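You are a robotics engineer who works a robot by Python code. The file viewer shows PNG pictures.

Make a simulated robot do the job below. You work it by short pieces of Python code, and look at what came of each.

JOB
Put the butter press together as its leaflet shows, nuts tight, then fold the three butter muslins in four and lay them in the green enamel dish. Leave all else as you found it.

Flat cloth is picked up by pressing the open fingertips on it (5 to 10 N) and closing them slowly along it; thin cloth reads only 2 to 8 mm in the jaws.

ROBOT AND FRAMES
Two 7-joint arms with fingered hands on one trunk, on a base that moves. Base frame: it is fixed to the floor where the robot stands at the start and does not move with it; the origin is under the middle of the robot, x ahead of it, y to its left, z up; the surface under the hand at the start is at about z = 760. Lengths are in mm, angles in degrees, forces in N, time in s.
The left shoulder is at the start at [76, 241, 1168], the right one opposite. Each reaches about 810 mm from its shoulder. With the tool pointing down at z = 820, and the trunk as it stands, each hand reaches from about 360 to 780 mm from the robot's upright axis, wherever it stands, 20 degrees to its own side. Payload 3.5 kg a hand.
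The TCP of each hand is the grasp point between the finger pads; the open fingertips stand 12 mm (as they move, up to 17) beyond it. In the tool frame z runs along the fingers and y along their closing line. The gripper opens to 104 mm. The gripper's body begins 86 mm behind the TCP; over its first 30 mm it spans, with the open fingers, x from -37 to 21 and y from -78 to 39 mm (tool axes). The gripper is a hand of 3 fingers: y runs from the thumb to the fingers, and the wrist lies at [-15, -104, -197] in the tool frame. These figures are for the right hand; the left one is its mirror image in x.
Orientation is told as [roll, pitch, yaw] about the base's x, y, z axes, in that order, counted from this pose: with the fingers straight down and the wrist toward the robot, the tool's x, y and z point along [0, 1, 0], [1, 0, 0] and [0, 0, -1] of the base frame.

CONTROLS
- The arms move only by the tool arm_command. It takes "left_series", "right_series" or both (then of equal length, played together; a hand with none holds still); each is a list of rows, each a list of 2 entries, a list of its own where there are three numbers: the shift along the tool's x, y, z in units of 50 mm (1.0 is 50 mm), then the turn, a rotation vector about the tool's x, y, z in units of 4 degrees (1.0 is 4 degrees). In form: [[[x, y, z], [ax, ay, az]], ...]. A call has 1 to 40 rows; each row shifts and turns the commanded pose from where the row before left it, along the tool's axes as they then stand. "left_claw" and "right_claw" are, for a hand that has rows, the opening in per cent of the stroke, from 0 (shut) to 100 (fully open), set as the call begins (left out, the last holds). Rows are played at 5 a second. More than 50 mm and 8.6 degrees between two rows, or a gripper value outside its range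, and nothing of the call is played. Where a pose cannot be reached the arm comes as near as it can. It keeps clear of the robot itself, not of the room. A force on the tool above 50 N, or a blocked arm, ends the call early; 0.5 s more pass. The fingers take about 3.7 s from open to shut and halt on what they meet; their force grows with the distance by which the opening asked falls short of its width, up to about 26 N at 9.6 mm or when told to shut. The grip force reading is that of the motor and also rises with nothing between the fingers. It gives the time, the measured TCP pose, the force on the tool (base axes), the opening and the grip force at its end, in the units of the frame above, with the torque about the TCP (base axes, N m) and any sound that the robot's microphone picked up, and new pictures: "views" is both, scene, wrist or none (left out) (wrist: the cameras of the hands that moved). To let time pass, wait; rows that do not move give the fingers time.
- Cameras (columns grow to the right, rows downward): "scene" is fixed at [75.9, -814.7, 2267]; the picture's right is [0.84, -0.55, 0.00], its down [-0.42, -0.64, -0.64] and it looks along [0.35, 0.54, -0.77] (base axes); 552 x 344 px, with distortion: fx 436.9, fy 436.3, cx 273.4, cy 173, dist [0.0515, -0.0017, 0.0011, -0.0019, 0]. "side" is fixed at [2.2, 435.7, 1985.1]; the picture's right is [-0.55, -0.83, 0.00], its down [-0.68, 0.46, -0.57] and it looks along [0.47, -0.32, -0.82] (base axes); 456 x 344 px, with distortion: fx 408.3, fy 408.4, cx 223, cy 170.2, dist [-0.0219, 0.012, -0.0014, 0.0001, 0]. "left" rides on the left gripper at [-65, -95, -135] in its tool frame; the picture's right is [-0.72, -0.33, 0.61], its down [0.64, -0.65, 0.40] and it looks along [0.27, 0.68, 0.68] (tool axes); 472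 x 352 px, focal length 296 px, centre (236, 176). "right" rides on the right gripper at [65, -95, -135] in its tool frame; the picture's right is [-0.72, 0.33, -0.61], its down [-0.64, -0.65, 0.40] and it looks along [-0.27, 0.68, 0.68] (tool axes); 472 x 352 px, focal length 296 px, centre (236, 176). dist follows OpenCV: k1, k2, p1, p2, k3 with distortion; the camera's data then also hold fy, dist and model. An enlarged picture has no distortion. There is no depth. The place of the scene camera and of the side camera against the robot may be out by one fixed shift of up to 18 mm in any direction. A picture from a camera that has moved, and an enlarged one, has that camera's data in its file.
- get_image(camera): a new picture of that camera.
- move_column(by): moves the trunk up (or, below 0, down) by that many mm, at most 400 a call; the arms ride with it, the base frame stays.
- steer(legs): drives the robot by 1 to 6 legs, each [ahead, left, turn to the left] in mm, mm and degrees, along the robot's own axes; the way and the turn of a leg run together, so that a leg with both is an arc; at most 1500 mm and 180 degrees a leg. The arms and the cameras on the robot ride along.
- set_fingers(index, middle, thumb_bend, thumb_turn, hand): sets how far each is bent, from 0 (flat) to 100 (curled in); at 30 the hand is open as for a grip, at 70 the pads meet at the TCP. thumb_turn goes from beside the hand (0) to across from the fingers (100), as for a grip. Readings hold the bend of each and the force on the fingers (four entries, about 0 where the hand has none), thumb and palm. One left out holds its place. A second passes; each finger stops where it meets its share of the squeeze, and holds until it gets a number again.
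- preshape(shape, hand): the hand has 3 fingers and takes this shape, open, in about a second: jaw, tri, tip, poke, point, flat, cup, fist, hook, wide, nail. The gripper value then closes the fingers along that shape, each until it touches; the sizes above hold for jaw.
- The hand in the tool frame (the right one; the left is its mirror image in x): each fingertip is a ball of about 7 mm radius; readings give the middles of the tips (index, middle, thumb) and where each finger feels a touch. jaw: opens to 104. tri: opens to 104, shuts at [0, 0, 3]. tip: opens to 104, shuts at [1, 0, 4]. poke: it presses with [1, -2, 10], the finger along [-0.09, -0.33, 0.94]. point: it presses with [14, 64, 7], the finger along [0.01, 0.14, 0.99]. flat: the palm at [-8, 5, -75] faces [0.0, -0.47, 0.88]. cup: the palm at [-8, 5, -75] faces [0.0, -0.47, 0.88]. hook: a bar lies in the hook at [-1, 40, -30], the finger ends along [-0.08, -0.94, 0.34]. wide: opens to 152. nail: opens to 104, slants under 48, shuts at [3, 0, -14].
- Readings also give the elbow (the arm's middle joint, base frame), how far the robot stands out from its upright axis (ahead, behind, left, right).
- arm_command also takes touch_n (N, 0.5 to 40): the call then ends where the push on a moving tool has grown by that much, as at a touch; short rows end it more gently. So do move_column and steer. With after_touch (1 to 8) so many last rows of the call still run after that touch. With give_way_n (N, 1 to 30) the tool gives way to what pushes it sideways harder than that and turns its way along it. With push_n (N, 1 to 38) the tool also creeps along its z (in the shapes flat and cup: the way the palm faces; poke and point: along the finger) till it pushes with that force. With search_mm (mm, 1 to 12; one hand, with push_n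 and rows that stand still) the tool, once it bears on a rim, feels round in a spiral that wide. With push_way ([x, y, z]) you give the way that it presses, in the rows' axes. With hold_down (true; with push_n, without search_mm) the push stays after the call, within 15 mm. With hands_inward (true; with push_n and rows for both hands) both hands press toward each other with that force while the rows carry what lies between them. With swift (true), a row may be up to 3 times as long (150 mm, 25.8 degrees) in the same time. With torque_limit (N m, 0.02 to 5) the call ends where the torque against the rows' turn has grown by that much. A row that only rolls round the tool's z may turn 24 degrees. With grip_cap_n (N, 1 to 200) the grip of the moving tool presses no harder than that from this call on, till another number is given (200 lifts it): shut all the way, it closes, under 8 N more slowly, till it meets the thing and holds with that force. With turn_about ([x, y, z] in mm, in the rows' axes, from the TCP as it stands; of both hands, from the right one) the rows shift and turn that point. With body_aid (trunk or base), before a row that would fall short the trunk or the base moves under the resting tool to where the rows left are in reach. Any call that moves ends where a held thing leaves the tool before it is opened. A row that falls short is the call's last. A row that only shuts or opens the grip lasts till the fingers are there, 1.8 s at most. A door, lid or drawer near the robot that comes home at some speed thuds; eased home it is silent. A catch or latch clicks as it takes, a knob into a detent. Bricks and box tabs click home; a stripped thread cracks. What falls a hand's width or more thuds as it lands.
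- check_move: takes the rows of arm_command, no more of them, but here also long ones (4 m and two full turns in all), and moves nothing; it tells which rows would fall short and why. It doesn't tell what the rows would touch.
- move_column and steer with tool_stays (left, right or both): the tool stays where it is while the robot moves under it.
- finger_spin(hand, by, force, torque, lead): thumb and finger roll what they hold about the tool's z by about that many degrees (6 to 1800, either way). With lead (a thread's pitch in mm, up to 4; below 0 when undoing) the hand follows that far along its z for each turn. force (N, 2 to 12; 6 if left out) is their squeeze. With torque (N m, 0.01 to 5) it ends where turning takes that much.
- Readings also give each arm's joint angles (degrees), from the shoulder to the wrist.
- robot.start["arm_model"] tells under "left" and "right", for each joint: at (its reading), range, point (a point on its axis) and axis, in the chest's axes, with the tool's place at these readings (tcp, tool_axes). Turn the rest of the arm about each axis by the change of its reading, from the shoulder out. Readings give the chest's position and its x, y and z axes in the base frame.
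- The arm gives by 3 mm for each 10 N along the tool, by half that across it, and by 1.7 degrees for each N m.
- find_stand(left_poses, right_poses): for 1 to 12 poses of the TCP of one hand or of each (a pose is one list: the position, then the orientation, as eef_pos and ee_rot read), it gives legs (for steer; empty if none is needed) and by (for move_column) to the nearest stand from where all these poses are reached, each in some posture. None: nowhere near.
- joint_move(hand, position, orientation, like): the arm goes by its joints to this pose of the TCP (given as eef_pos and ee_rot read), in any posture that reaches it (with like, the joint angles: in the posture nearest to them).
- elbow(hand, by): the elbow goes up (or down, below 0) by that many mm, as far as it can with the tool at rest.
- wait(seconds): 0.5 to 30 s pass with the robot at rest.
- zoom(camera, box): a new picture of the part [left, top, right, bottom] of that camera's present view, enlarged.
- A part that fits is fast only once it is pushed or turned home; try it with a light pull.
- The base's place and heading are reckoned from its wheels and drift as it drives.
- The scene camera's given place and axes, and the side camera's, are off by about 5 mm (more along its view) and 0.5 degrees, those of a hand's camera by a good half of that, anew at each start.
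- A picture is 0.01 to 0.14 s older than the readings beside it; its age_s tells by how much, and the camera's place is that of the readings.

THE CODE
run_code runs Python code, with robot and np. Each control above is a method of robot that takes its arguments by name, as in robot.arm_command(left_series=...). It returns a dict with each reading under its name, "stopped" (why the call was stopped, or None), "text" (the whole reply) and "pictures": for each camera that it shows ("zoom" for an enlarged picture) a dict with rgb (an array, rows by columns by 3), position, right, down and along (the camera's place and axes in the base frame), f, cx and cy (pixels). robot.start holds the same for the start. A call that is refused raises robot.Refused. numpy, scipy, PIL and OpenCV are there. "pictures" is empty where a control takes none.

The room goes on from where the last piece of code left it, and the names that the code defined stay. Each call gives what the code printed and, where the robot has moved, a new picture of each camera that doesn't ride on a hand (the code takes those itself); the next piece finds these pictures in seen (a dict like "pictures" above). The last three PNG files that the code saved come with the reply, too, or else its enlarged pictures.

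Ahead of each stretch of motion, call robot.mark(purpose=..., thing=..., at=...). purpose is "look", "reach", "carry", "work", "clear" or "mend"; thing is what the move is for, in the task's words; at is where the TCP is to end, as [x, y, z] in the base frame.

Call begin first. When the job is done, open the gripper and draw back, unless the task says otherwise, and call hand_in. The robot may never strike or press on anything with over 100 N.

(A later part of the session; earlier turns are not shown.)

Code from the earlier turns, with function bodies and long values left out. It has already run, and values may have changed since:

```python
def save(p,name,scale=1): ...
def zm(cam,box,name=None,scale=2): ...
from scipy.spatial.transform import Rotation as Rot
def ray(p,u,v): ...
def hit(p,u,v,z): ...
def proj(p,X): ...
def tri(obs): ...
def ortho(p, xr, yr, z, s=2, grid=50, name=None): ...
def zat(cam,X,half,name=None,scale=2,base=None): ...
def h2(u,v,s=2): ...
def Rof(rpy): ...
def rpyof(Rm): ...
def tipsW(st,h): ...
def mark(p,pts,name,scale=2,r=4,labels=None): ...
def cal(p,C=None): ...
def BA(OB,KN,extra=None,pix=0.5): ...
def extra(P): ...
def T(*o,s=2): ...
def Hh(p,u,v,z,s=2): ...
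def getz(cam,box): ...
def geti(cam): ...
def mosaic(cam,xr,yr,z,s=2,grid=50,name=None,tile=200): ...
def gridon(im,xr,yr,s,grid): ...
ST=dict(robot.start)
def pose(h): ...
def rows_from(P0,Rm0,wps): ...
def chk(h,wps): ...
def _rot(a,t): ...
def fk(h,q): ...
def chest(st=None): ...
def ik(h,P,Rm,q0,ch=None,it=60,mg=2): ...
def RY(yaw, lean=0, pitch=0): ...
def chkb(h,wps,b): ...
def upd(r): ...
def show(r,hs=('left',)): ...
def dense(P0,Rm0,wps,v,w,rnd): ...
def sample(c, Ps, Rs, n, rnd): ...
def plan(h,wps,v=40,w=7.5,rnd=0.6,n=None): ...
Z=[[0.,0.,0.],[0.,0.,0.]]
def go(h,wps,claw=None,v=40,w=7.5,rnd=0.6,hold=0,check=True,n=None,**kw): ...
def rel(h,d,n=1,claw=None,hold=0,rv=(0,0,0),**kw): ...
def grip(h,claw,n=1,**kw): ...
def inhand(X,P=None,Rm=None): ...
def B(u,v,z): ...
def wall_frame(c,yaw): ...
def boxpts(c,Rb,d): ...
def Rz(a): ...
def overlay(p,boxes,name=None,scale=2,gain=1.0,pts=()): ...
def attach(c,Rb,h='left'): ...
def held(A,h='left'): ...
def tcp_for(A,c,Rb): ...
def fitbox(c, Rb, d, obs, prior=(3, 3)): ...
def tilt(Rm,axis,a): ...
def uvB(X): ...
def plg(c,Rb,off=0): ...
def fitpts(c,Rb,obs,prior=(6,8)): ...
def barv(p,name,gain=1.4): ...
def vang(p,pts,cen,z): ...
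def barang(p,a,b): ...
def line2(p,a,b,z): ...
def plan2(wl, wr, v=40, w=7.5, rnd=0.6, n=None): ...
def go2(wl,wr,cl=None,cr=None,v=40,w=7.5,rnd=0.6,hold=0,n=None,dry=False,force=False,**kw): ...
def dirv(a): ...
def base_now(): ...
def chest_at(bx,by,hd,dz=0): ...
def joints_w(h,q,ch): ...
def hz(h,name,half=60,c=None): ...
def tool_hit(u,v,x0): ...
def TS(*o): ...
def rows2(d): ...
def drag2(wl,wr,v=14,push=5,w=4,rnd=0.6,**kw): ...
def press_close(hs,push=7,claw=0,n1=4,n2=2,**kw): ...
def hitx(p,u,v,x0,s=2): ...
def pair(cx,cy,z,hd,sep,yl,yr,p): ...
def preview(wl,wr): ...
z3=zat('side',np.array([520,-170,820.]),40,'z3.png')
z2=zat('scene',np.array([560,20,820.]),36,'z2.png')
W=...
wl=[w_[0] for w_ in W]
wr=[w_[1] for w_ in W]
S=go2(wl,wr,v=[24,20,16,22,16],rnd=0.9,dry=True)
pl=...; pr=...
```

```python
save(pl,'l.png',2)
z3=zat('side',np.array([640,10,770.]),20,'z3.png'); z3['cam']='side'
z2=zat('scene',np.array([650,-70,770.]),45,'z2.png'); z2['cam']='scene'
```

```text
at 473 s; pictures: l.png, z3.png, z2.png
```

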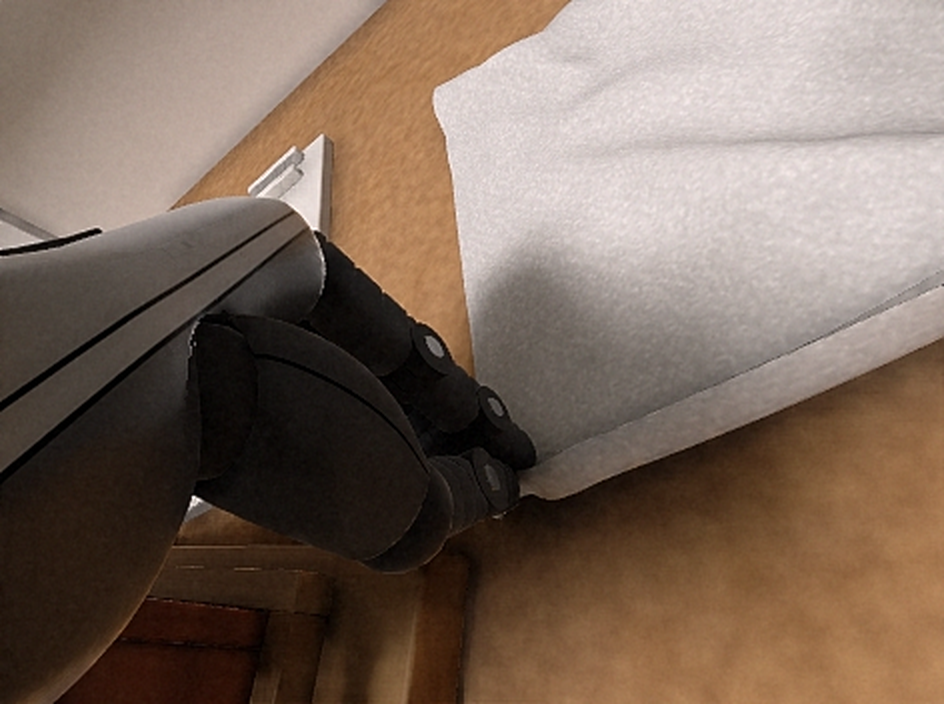

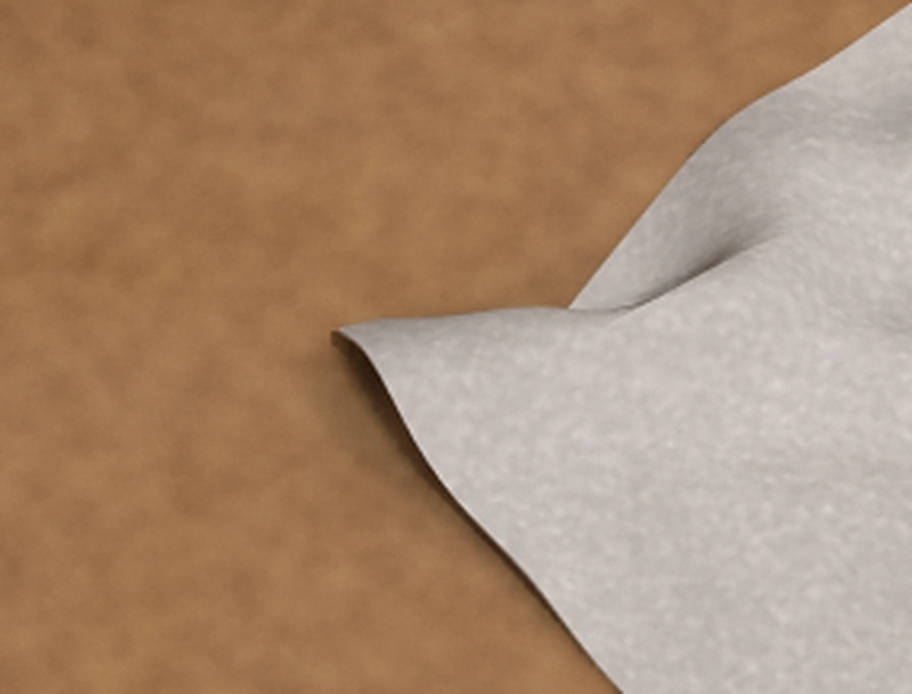

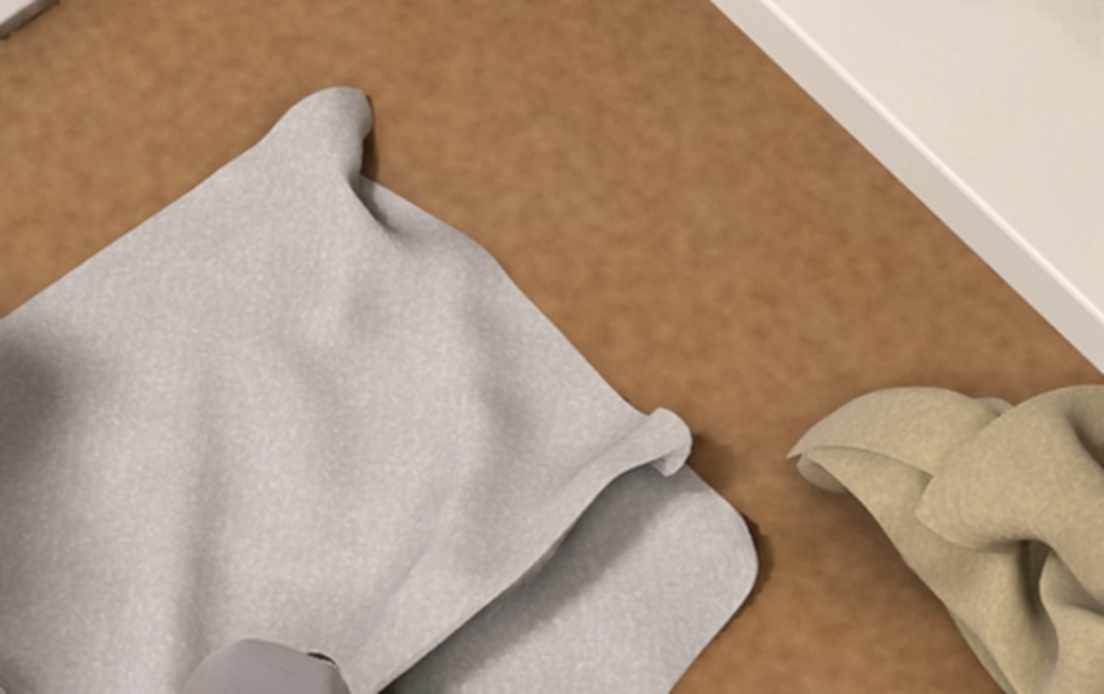

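```python
Pr,Rr=pose('right')
robot.mark(purpose='mend',thing='grey butter muslin',at=[470.,-195.,835.])
rows=[Z]*3+rows_from(Pr,Rr,[(Pr+np.array([6,-3,52])*t,Rr) for t in (0.06,0.2,0.42,0.68,0.9,1)])
r=upd(robot.arm_command(right_series=rows,right_claw=40)); show(r,('right',))
pr=geti('right'); save(pr,'r.png',2)
z3=zat('side',np.array([480,-195,775.]),26,'z3.png'); z3['cam']='side'
z2=zat('scene',np.array([500,-195,775.]),30,'z2.png'); z2['cam']='scene'
```

```text
t 476.0 stopped: None
right pos [471.0, -195.4, 834.7] rot [-0.3, 0.2, 36.2] F [-0.1, 0.6, -0.5] T [-0.07, -0.05, -0.03] gap 39.4 gf 0.0 tips [[6.7, 27.7, 3.4], [-11.3, 27.4, 4.1], [-0.5, -29.3, 2.9]] ff [0.0, 0.1, 0.0, 0.0, 0.0, 0.0] q [96.1, 41.1, -94.3, 142.5, 41.9, -86.5, 86.4]
right joints allow a turn about the tool's z of: [80.0, -250.0]
at 476 s; pictures: scene, side, r.png, z3.png, z2.png
```

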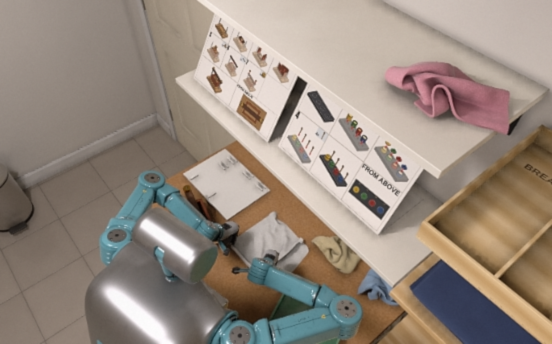

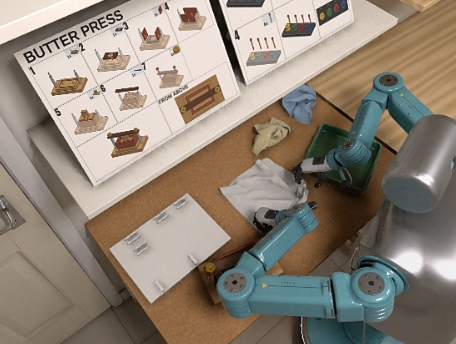

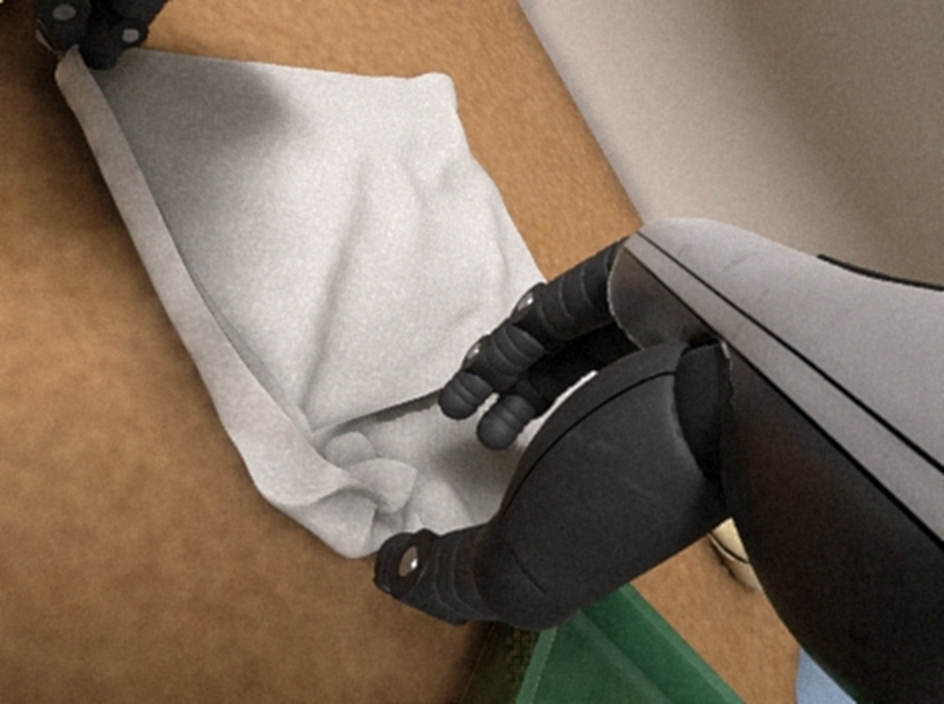

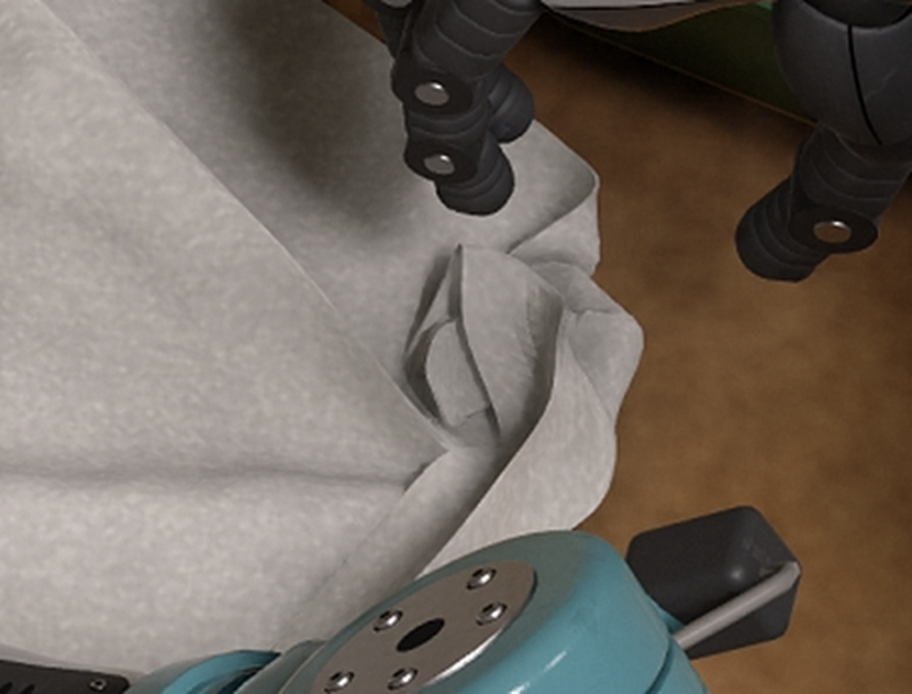

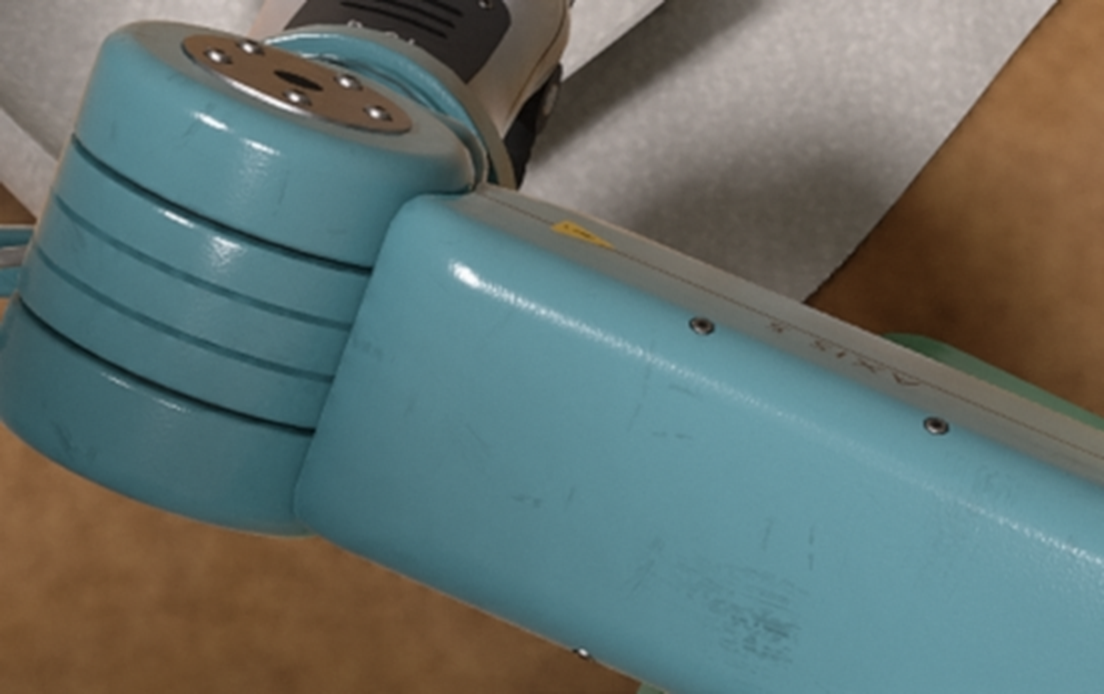

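```python
zr=hz('right','zr.png',45,c=[470,-190,775])
z3=zat('side',np.array([470,-190,775.]),13,'z3.png'); z3['cam']='side'
pl=geti('left'); save(pl,'l.png',2)
```

```text
at 476 s; pictures: zr.png, z3.png, l.png
```

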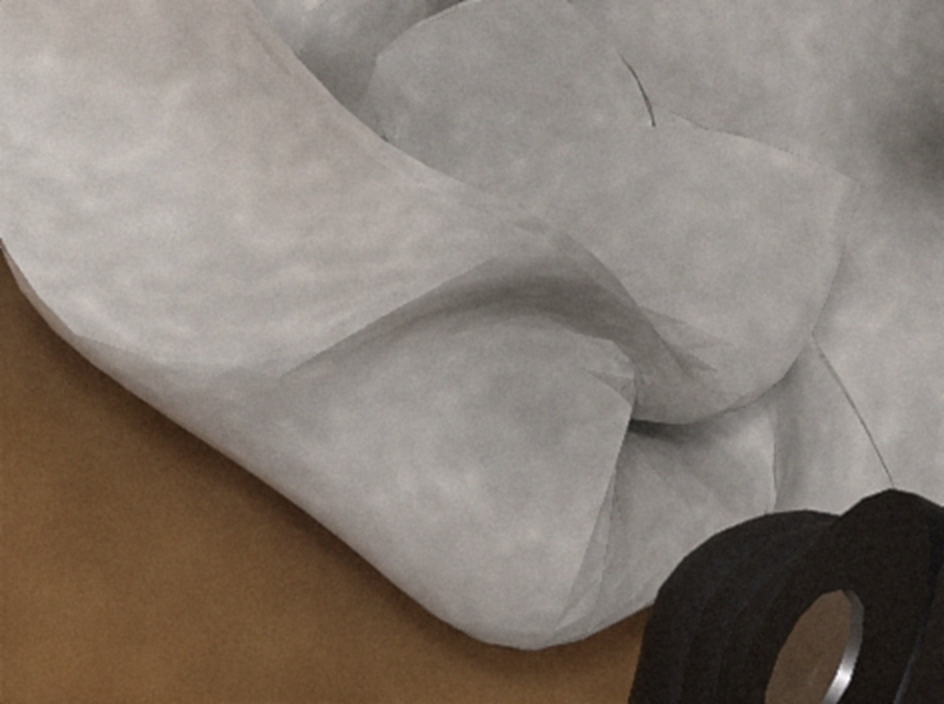

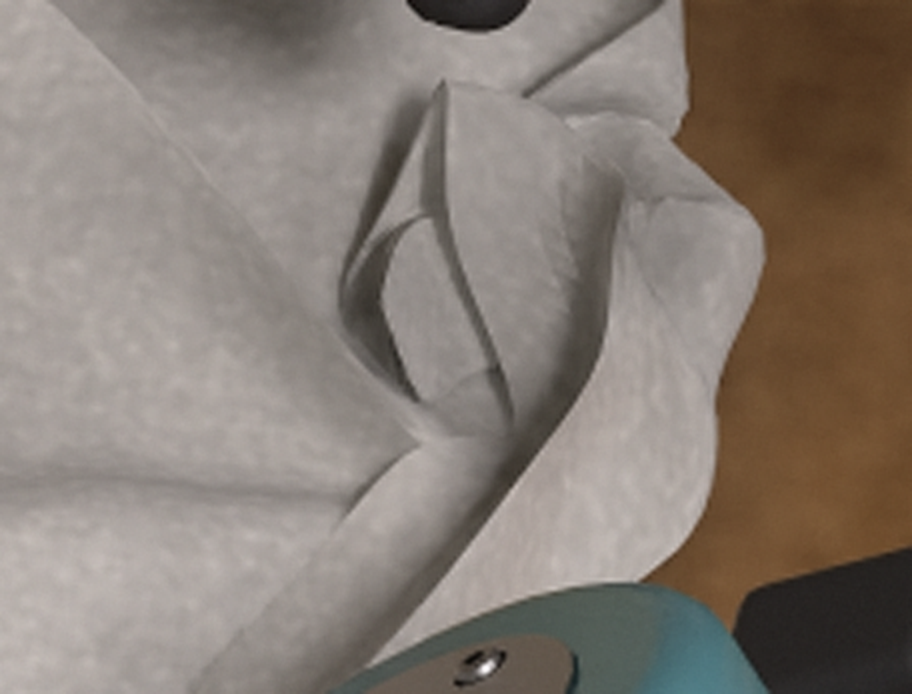

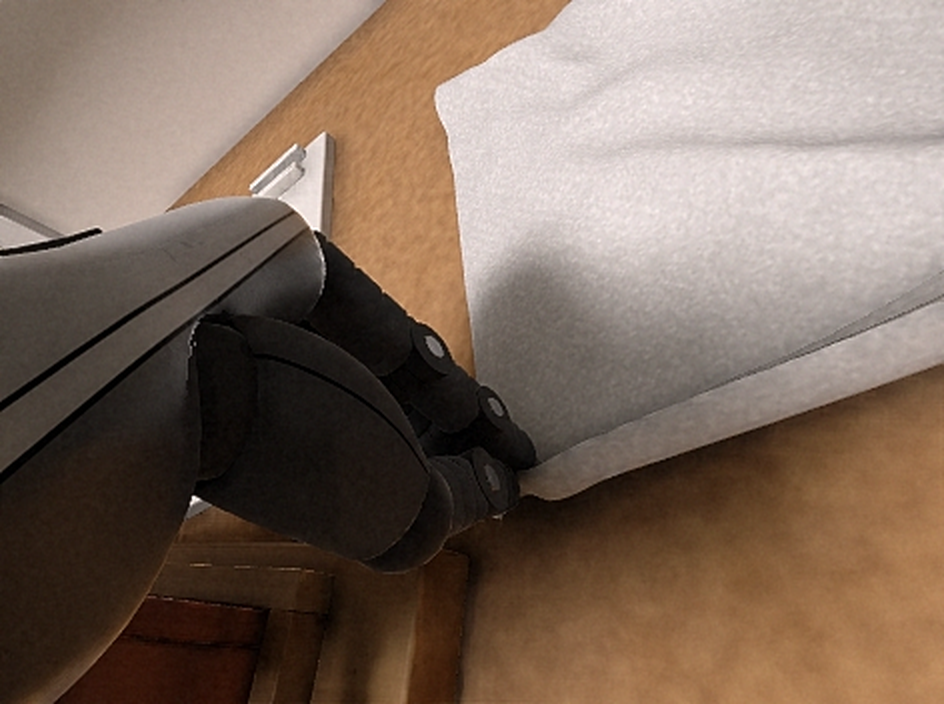

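```python
m=mosaic('side',(410,570),(-300,-110),763,5,10,'m.png',tile=190)
for h in ('left','right'):
    for dz in (0,80):
        cp,cR=chest(); 
        if dz:
            hd=base_now()[2]; cp=cp+np.array([0,0,79.])-27*dirv(hd); cR=Rz(hd)@Rot.from_euler('y',9.5,degrees=True).as_matrix()
        tg={'left':[(np.array([430,5,783.]),RY(24)),(np.array([660,45,772.]),RY(0))],'right':[(np.array([450,-267,772.]),RY(31)),(np.array([400,-270,772.]),RY(40)),(np.array([700,-200,772.]),RY(20))]}[h]
        for P_,R_ in tg:
            q,e,er,el=ik(h,P_,R_,ST[h+'_joint angles'],(cp,cR)); print(h,dz,P_,q.round(0),round(e,1),el.round(0))
```

```text
left 0 [430.   5. 783.] [ 87.  35. -96. 133.  33. -97. 102.] 0.0 [251. 245. 999.]
left 0 [660.  45. 772.] [ 94.  20. -95.  72.  58. -50.  45.] 0.0 [ 312.  186. 1026.]
left 80 [430.   5. 783.] [  77.   33. -104.  120.   23.  -84.  102.] 0.0 [ 223.  226. 1052.]
left 80 [660.  45. 772.] [  84.   10. -102.   49.   65.  -36.   36.] 0.1 [ 305.  129. 1072.]
right 0 [ 450. -267.  772.] [  85.   51. -100.  142.   31.  -81.   86.] 26.3 [ 486. -574. 1006.]
right 0 [ 400. -270.  772.] [ 81.  49. -98. 142.  35. -78.  77.] 47.4 [ 486. -566.  992.]
right 0 [ 700. -200.  772.] [ 93.  39. -95.  94.  45. -62.  69.] 0.0 [ 517. -508. 1027.]
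right 80 [ 450. -267.  772.] [  74.   51. -112.  135.   10.  -73.   93.] 0.0 [ 451. -585. 1060.]
right 80 [ 400. -270.  772.] [  71.   51. -115.  141.    3.  -74.   89.] 0.0 [ 444. -591. 1051.]
right 80 [ 700. -200.  772.] [  82.   31. -100.   78.   42.  -49.   70.] 0.0 [ 491. -481. 1075.]
at 476 s; pictures: m.png
```

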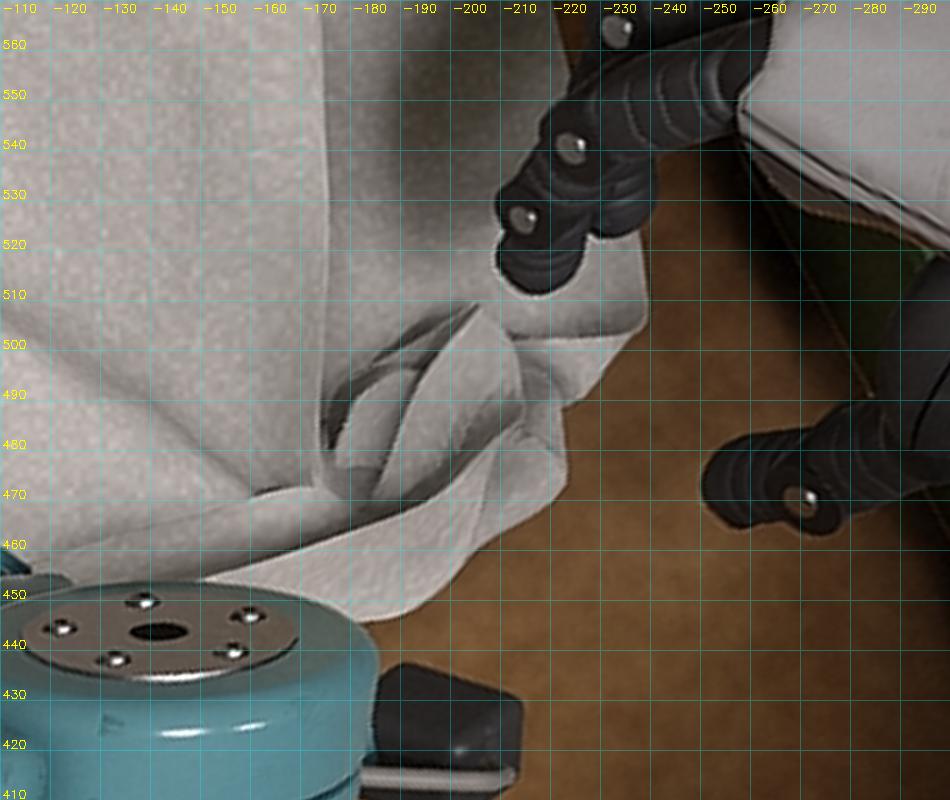

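```python
robot.mark(purpose='mend',thing='grey butter muslin',at=[487.,-160.,772.])
r=upd(robot.move_column(by=80,tool_stays='both')); show(r,('left','right')); print(r['left_elbow'],r['right_elbow'],r['chest position'])
Pl,Rl=pose('left'); Pr,Rr=pose('right')
RW=RY(45,0,-8)
wl=[(Pl+[0,0,-2],Rl),(np.array([Pl[0],Pl[1],776.]),Rl)]
wr=[(np.array([484,-165,815.]),RY(42,0,-5)),(np.array([484,-158,779.]),RW)]
preview(None,wr+[(np.array([452,-265,772.]),RW)])
if r['stopped'] is None:
    r=go2(wl,wr,cr=9,v=9,rnd=0.5)
    pr=geti('right'); save(pr,'r.png',2)
    z3=zat('side',np.array([470,-190,775.]),26,'z3.png'); z3['cam']='side'
```

```text
t 477.9 stopped: None
left pos [429.9, 5.2, 783.3] rot [0.2, 0.1, 24.1] F [0.0, -0.5, 0.5] T [0.05, 0.05, 0.0] gap 0.0 gf 25.7 tips [[-5.5, 0.0, 3.1], [9.8, 1.4, 2.8], [1.7, -4.8, 0.7]] ff [0.0, 0.1, 0.0, 0.0, 0.0, 0.0] q [77.7, 33.3, -103.9, 119.7, 23.9, -84.3, 102.4]
right pos [470.9, -194.5, 834.2] rot [-0.3, 0.2, 36.2] F [-0.7, 0.0, 0.3] T [-0.02, -0.1, -0.02] gap 39.4 gf 0.0 tips [[6.7, 27.7, 3.4], [-11.3, 27.4, 4.1], [-0.5, -29.3, 2.9]] ff [0.1, 0.0, 0.0, 0.0, 0.0, 0.1] q [84.5, 39.9, -103.5, 131.1, 28.6, -75.7, 85.7]

[224.0, 225.0, 1053.0] [483.0, -527.0, 1088.0] [101.4, -224.8, 1162.3]
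right [ 484. -165.  815.] [  86.   34. -104.  120.   37.  -67.   77.] 0.1 0.0 [[491.0, -499.0, 1090.0], [429.0, -234.0, 1021.0]]
right [ 484. -158.  779.] [  83.   31. -106.  113.   38.  -62.   72.] 0.0 0.0 [[489.0, -484.0, 1076.0], [441.0, -222.0, 989.0]]
right [ 452. -265.  772.] [  81.   51. -111.  130.   28.  -60.   73.] 0.0 0.0 [[458.0, -585.0, 1084.0], [409.0, -329.0, 982.0]]
t 480.6 stopped: None
left pos [429.8, 4.7, 776.7] rot [0.2, 0.1, 24.1] F [0.3, -0.6, 0.7] T [0.03, 0.04, -0.03] gap 0.0 gf 26.1 tips [[-5.5, 0.0, 3.1], [9.8, 1.4, 2.8], [1.7, -4.8, 0.7]] ff [0.1, 0.0, 0.0, 0.1, 0.0, 0.0] q [76.9, 33.0, -104.2, 118.8, 23.0, -83.6, 102.5]
right pos [484.1, -157.8, 780.0] rot [0.3, 7.8, 44.7] F [-0.4, 0.5, 0.9] T [-0.08, -0.08, -0.02] gap 8.6 gf 0.0 tips [[6.0, 11.3, 4.2], [-11.7, 10.3, 3.8], [0.1, -12.7, 3.3]] ff [0.0, 0.0, 0.0, 0.0, 0.0, 0.0] q [83.2, 31.5, -105.4, 112.9, 38.3, -62.3, 72.4]
left joints allow a turn about the tool's z of: [70.0, -90.0] | right joints allow a turn about the tool's z of: [130.0, -40.0]
elbows [223.0, 223.0, 1050.0] [489.0, -485.0, 1076.0]
at 481 s; pictures: scene, side, r.png, z3.png
```

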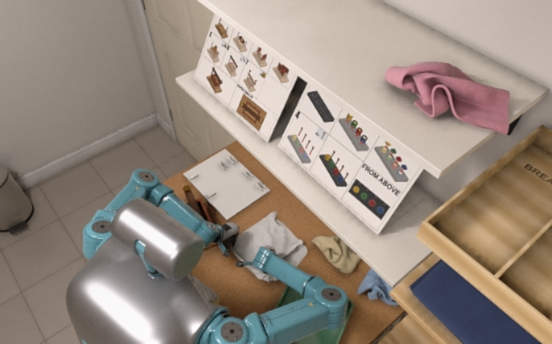

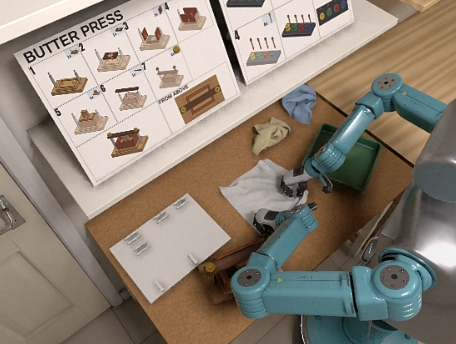

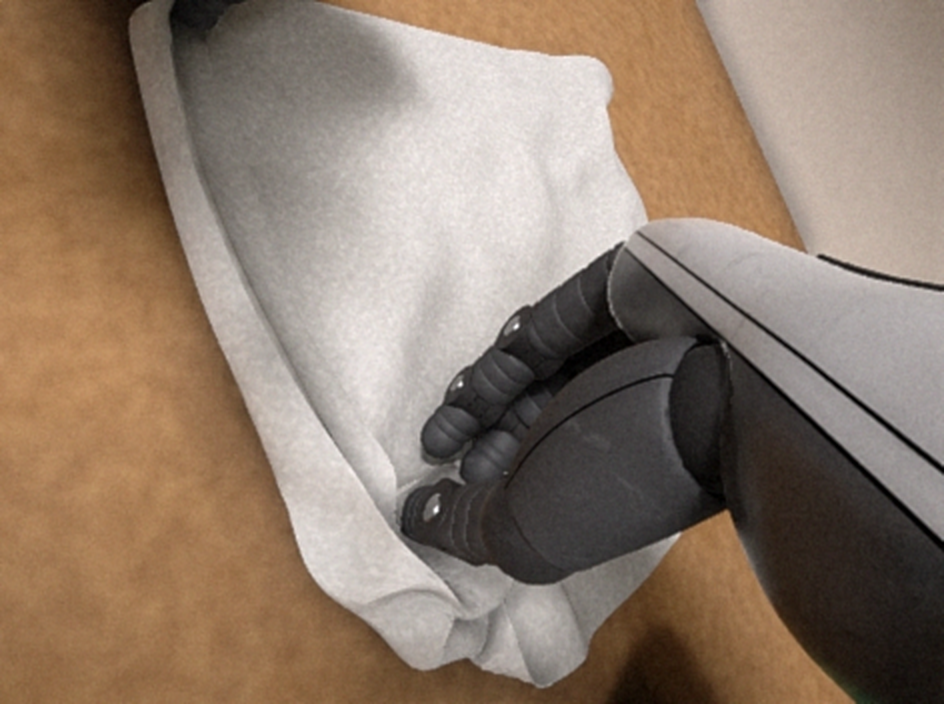

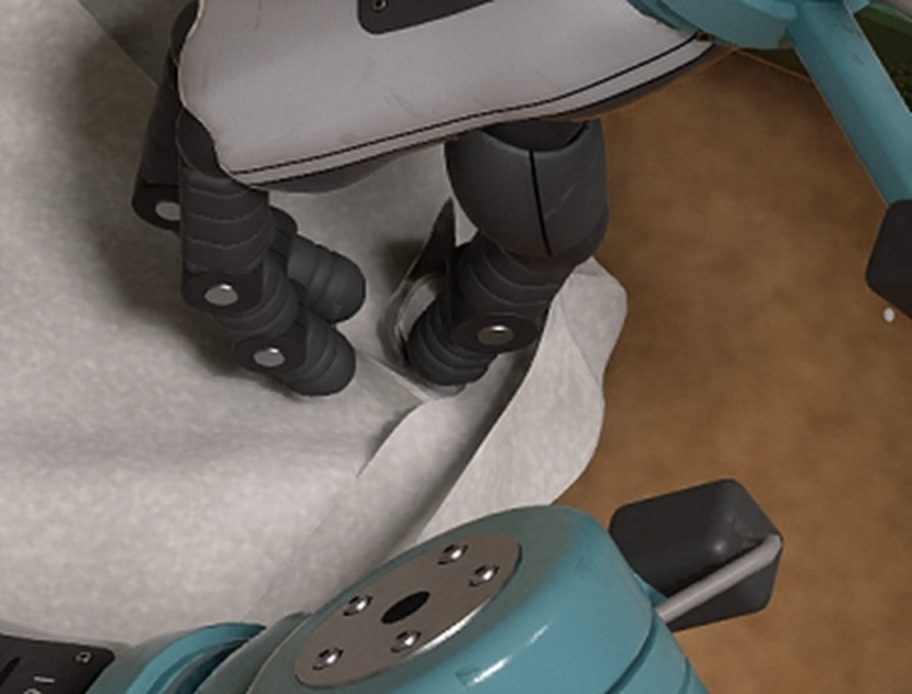

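```python
robot.mark(purpose='work',thing='grey butter muslin',at=[450.,-265.,772.])
r=upd(robot.arm_command(left_series=[Z]*4,push_n=9,hold_down=True)); show(r,('left',))
r=upd(robot.arm_command(right_series=[Z]*4,push_n=3)); show(r,('right',))
Pr,Rr=pose('right')
a,S=plan2(None,[(np.array([450,-265,Pr[2]]),Rr)],12,4,0.6)
r=upd(robot.arm_command(**a,push_n=3)); show(r,('left','right'))
pr=geti('right'); save(pr,'r.png',2)
m=mosaic('side',(380,720),(-320,80),762,2.3,20,'m.png',tile=200)
z3=zat('side',np.array([460,-220,775.]),26,'z3.png'); z3['cam']='side'
```

```text
t 481.7 stopped: None
left pos [430.3, 4.3, 773.2] rot [0.1, -0.1, 24.1] F [-0.4, -1.6, 8.2] T [0.02, 0.15, -0.02] gap 0.0 gf 25.8 tips [[-5.5, 0.0, 3.1], [10.4, 2.0, 1.7], [3.1, -5.1, 1.3]] ff [0.0, 0.0, 0.1, 0.0, 0.1, 0.0] q [76.3, 32.9, -104.3, 118.2, 22.3, -83.2, 102.6]
left_mean force: [-0.36, -1.32, 5.08] | left_still pressing with: 9 | right_mean force: [-0.26, 0.61, 0.77] | left joints allow a turn about the tool's z of: [70.0, -90.0]
t 483.0 stopped: None
right pos [483.3, -158.0, 777.1] rot [0.2, 7.8, 44.7] F [0.2, 0.1, 1.0] T [-0.03, 0.02, 0.03] gap 8.8 gf 0.1 tips [[6.0, 11.3, 4.2], [-10.7, 12.3, 4.6], [0.1, -12.7, 3.3]] ff [0.0, 0.0, 0.0, 0.1, 0.0, 0.0] q [82.8, 31.4, -105.5, 112.7, 37.8, -62.1, 72.5]
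left_mean force: [-0.18, -1.27, 8.19] | left_still pressing with: 9 | right_mean force: [0.24, 0.41, 0.89] | right joints allow a turn about the tool's z of: [130.0, -40.0]
t 485.8 stopped: None
left pos [430.4, 4.4, 773.1] rot [0.1, 0.0, 24.1] F [-0.7, -1.7, 8.2] T [-0.06, 0.16, -0.08] gap 0.0 gf 26.0 tips [[-5.5, 0.0, 3.1], [10.4, 2.0, 1.7], [3.1, -5.1, 1.3]] ff [0.1, 0.0, 0.0, 0.1, 0.0, 0.1] q [76.3, 32.9, -104.3, 118.2, 22.3, -83.1, 102.5]
right pos [450.1, -265.8, 774.0] rot [0.3, 7.7, 44.7] F [0.5, 1.5, 1.3] T [-0.22, -0.07, -0.06] gap 8.6 gf 0.1 tips [[6.2, 11.7, 3.8], [-10.7, 12.3, 4.6], [0.1, -12.7, 3.3]] ff [0.0, 0.0, 0.0, 0.0, 0.1, 0.0] q [78.9, 52.2, -108.9, 130.8, 27.3, -61.1, 72.3]
left_still pressing with: 9 | right joints allow a turn about the tool's z of: [100.0, -40.0]
at 486 s; pictures: scene, side, r.png, m.png, z3.png
```

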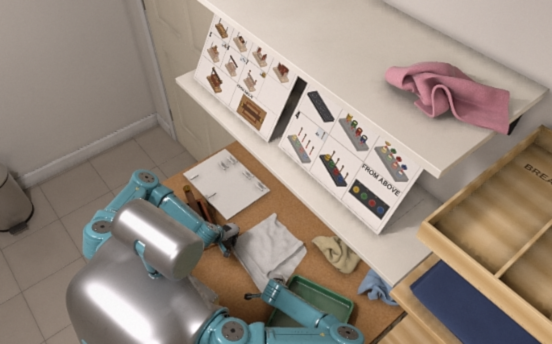

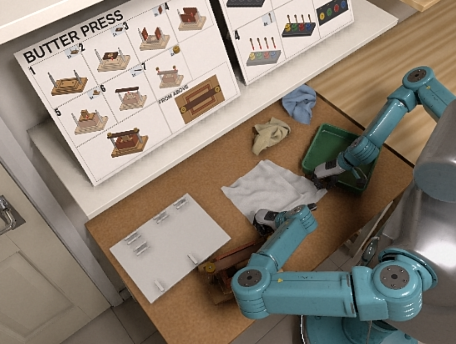

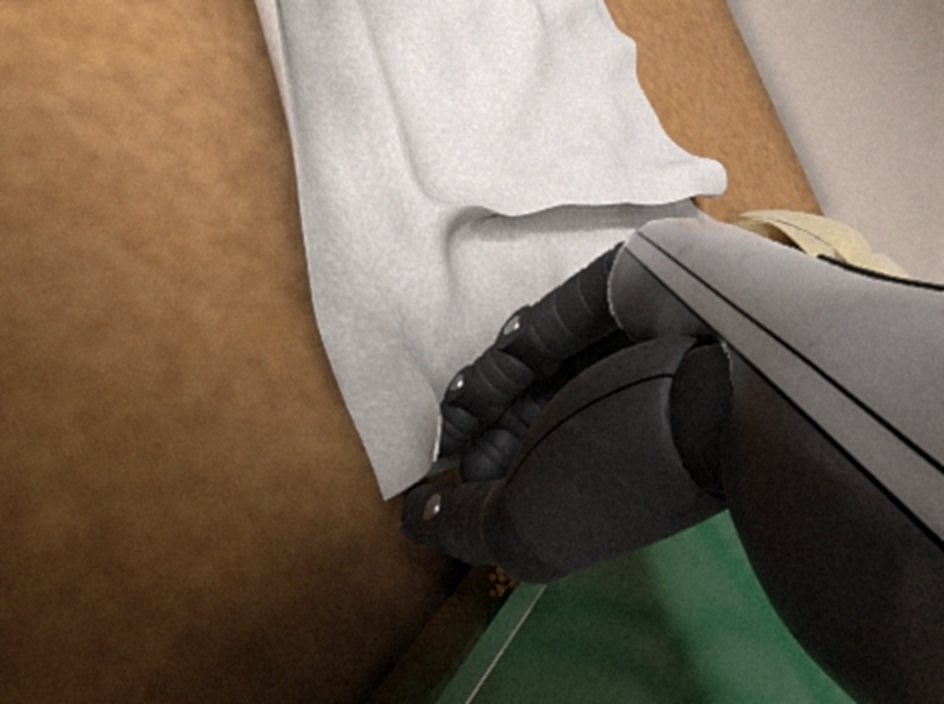

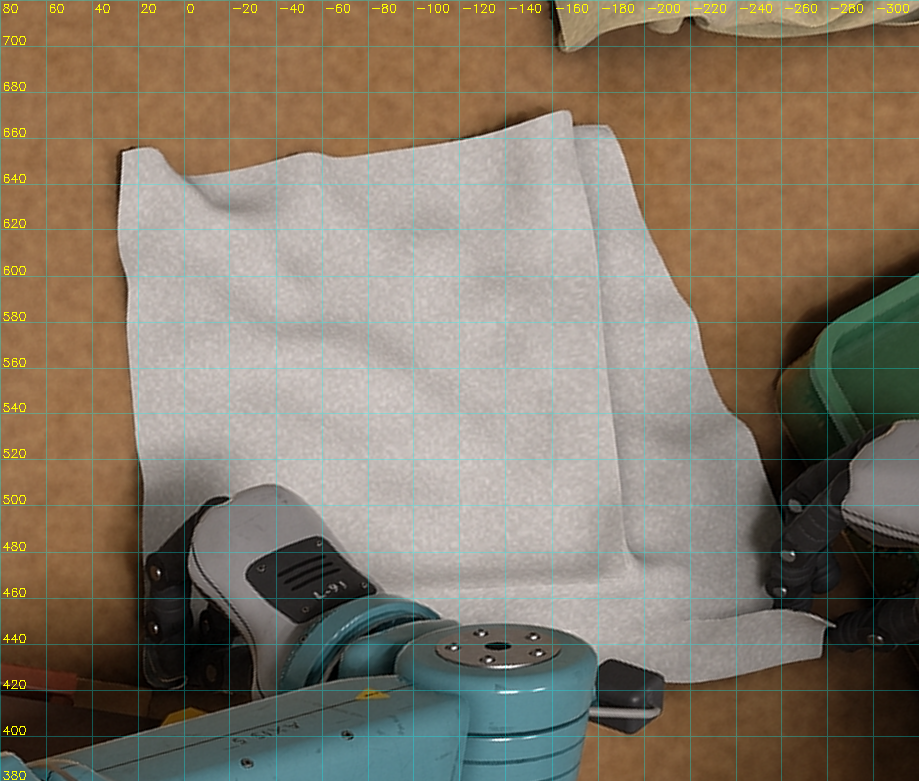

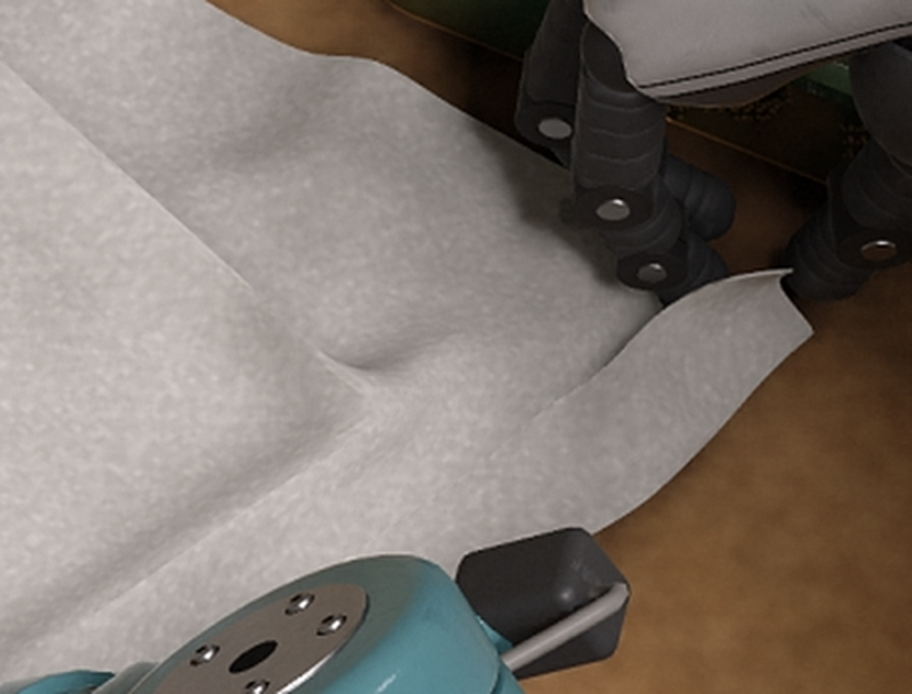

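```python
print('corner',TS((pr,385,500),(z3,810,335)),Hh(pr,385,500,761).round(1))
print('crest end',TS((pr,436,460),(z3,790,272)))
print('crest',TS((pr,440,405),(z3,680,300)))
zr=hz('right','zr.png',60,c=[445,-250,770])
print(Hh(pr,312,300,761).round(1),Hh(pr,345,400,761).round(1),Hh(pr,290,130,761).round(1))
```

```text
corner (array([ 433.6, -269.2,  762.5]), array([0.5, 0.5])) [ 434.9 -269.2  761. ]
crest end (array([ 438.8, -262.3,  785.8]), array([0.7, 0.7]))
crest (array([ 449.8, -245.5,  776.5]), array([1.2, 1.2]))
[ 423.6 -205.3  761. ] [ 428.3 -237.8  761. ] [ 426.8 -143.6  761. ]
at 486 s; pictures: zr.png
```

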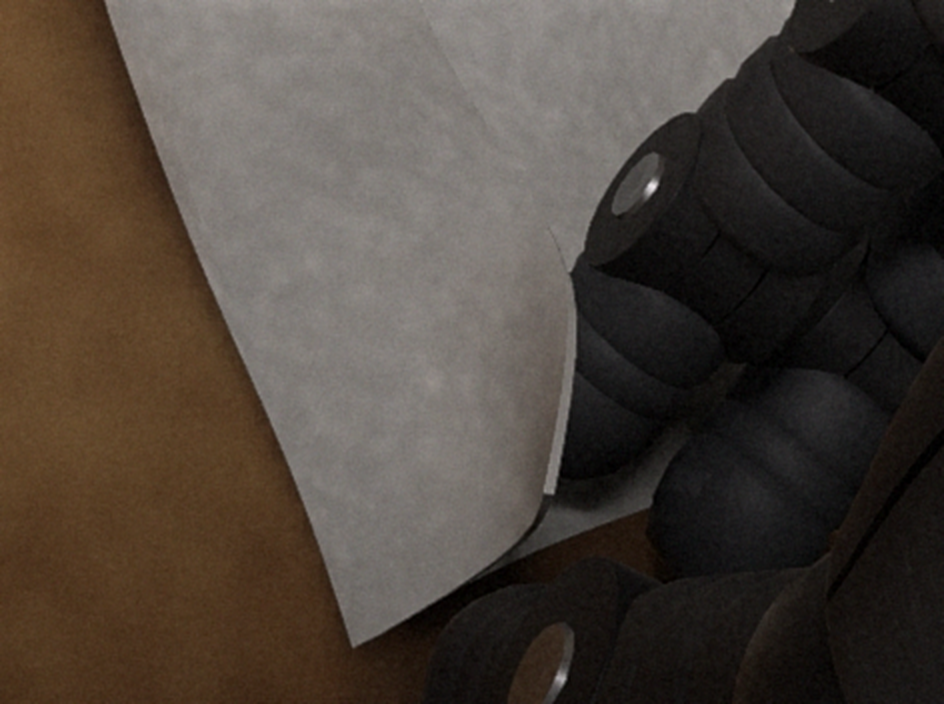

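```python
robot.mark(purpose='reach',thing='grey butter muslin',at=[441.,-254.,772.])
r=go('right',[(np.array([442,-268,778.]),RY(32,0,-4)),(np.array([441,-253,776.]),RY(13))],claw=24,v=5,w=5,rnd=0.6)
zr=hz('right','zr0.png',60)
r=upd(robot.arm_command(right_series=[Z]*3,push_n=5)); show(r,('right',))
r=upd(robot.arm_command(right_series=[Z]*3,right_claw=0,push_n=5)); show(r,('left','right'))
zr=hz('right','zr.png',60)
```

```text
t 488.0 stopped: None
right pos [441.3, -253.4, 775.1] rot [-0.2, 0.2, 13.4] F [-0.9, 0.2, 0.5] T [-0.04, -0.11, -0.01] gap 24.1 gf 0.1 tips [[5.0, 19.4, 3.2], [-10.6, 19.7, 4.4], [-0.3, -21.6, 3.7]] ff [0.1, 0.1, 0.0, 0.1, 0.0, 0.1] q [66.7, 41.3, -103.1, 133.6, 12.4, -93.2, 104.7]
left_still pressing with: 9 | right joints allow a turn about the tool's z of: [60.0, -80.0]
t 488.9 stopped: None
right pos [441.5, -253.2, 772.5] rot [-0.2, 0.0, 13.4] F [-0.2, -1.5, 7.3] T [-0.05, -0.03, -0.05] gap 24.3 gf 0.1 tips [[5.7, 19.2, 3.9], [-10.6, 19.7, 4.4], [-1.6, -20.7, 2.8]] ff [0.2, 0.0, 0.0, 0.0, 3.2, 0.1] q [66.4, 41.2, -103.3, 133.1, 11.9, -92.9, 104.8]
left_mean force: [-1.44, -2.24, 8.6] | left_still pressing with: 9 | right_mean force: [-0.27, -0.25, 2.05] | right_touch: [-, -, [3.1, -23.5, 12.9]] | right joints allow a turn about the tool's z of: [60.0, -80.0]
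t 491.1 stopped: None
left pos [430.5, 4.3, 772.8] rot [0.1, -0.1, 24.1] F [-1.0, -2.3, 8.5] T [0.01, 0.15, -0.03] gap 0.0 gf 25.9 tips [[-6.0, -0.6, 3.4], [10.4, 2.0, 1.7], [3.1, -5.1, 1.3]] ff [0.0, 0.0, 0.0, 0.0, 0.0, 0.1] q [76.2, 32.8, -104.3, 117.9, 22.2, -82.9, 102.5]
right pos [440.5, -252.5, 772.3] rot [-0.1, 0.1, 13.5] F [0.3, 1.5, 3.7] T [0.0, 0.01, -0.05] gap 0.0 gf 26.2 tips [[4.1, 10.6, 3.2], [-11.6, -1.5, 2.9], [2.0, 1.0, 3.6]] ff [0.0, 0.0, 0.1, 0.0, 0.1, 0.0] q [66.3, 41.2, -103.2, 133.2, 11.8, -92.9, 104.8]
left_mean force: [-1.34, -2.3, 8.81] | left_still pressing with: 9 | right_mean force: [0.5, 1.26, 3.39] | right joints allow a turn about the tool's z of: [60.0, -80.0]
at 491 s; pictures: scene, side, zr0.png, zr.png
```

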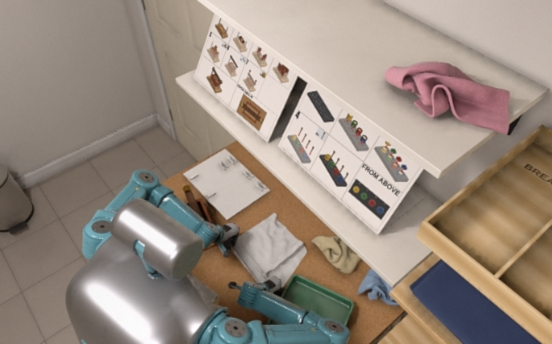

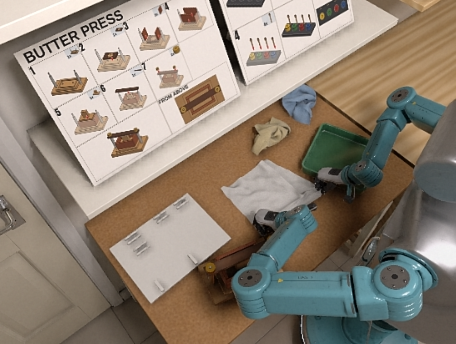

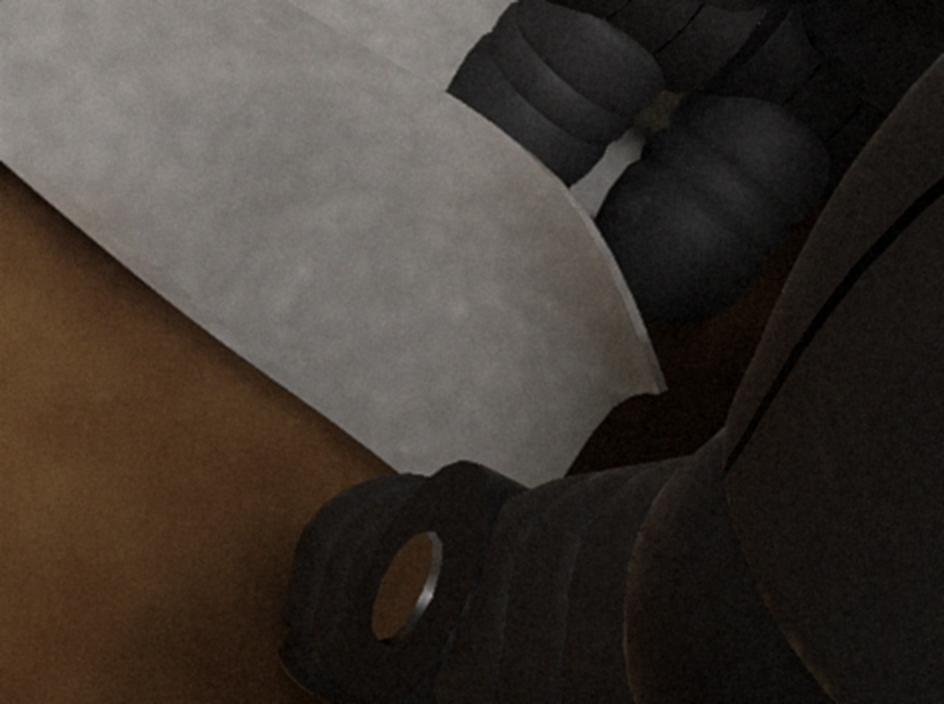

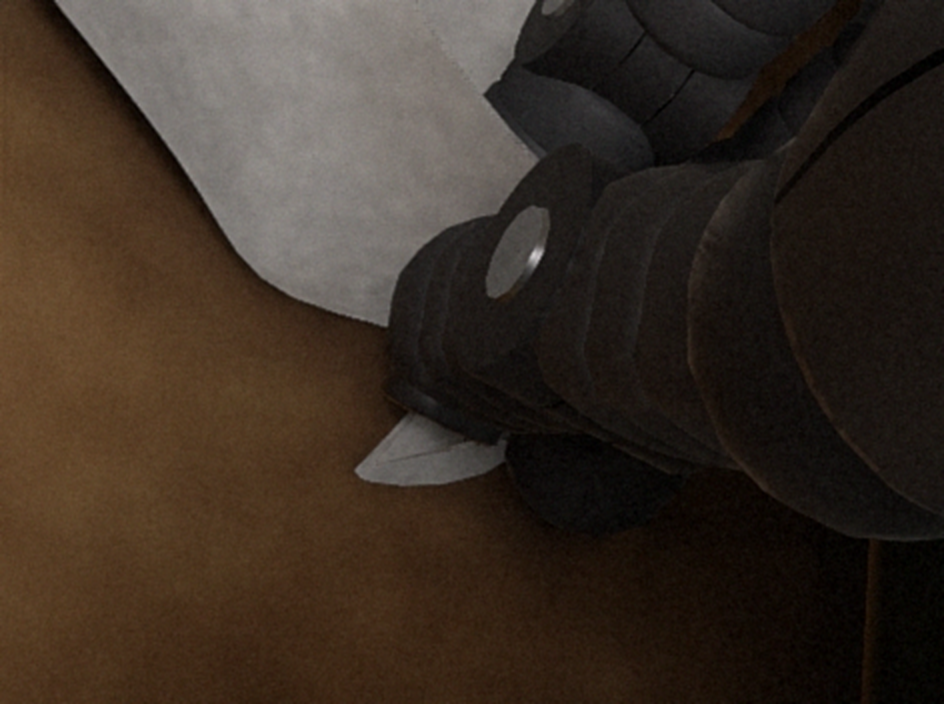

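```python
Pl,Rl=pose('left'); Pr,Rr=pose('right'); c0=(Pl+Pr)/2; print(c0,np.linalg.norm(Pl-Pr))
W=[pair(c0[0]+10,c0[1]+1,798,2,255,22,13,0),pair(530,-100,900,1,254,10,13,12),pair(610,-76,995,0,254,2,13,30),pair(672,-62,1078,0,254,0,13,47)]
wl=[w_[0] for w_ in W]; wr=[w_[1] for w_ in W]
preview(wl,wr)
S=go2(wl,wr,v=[9,22,24,20],rnd=0.9,dry=True)
```

```text
[ 435.5 -124.1  772.5] 256.99511668512304
left [441.   4. 798.] [  79.   33. -103.  119.   26.  -82.   99.] 0.0 0.0 [[225.0, 226.0, 1064.0], [339.0, -21.0, 995.0]]
left [528.  27. 900.] [ 91.  37. -98. 116.  29. -70.  84.] 0.0 0.0 [[226.0, 243.0, 1120.0], [384.0, 17.0, 1071.0]]
left [610.  51. 995.] [ 96.  39. -94. 108.  20. -52.  79.] 0.0 0.0 [[218.0, 251.0, 1142.0], [421.0, 59.0, 1114.0]]
left [ 672.   65. 1078.] [ 94.  37. -88.  98.   5. -42.  84.] 0.0 0.0 [[229.0, 243.0, 1139.0], [457.0, 80.0, 1136.0]]
right [ 450. -251.  798.] [  69.   42. -100.  135.   16.  -95.  104.] 0.0 0.0 [[455.0, -546.0, 1034.0], [352.0, -289.0, 995.0]]
right [ 532. -227.  900.] [ 81.  43. -92. 135.  22. -96.  97.] 0.0 0.0 [[477.0, -542.0, 1085.0], [396.0, -274.0, 1071.0]]
right [ 610. -203.  995.] [ 90.  42. -90. 130.  14. -94.  92.] 0.0 0.0 [[486.0, -534.0, 1120.0], [429.0, -260.0, 1114.0]]
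right [ 672. -189. 1078.] [ 95.  41. -90. 123.   2. -88.  90.] 0.0 0.0 [[489.0, -531.0, 1141.0], [465.0, -252.0, 1136.0]]
ok 24 rows
at 491 s; pictures: scene, side
```

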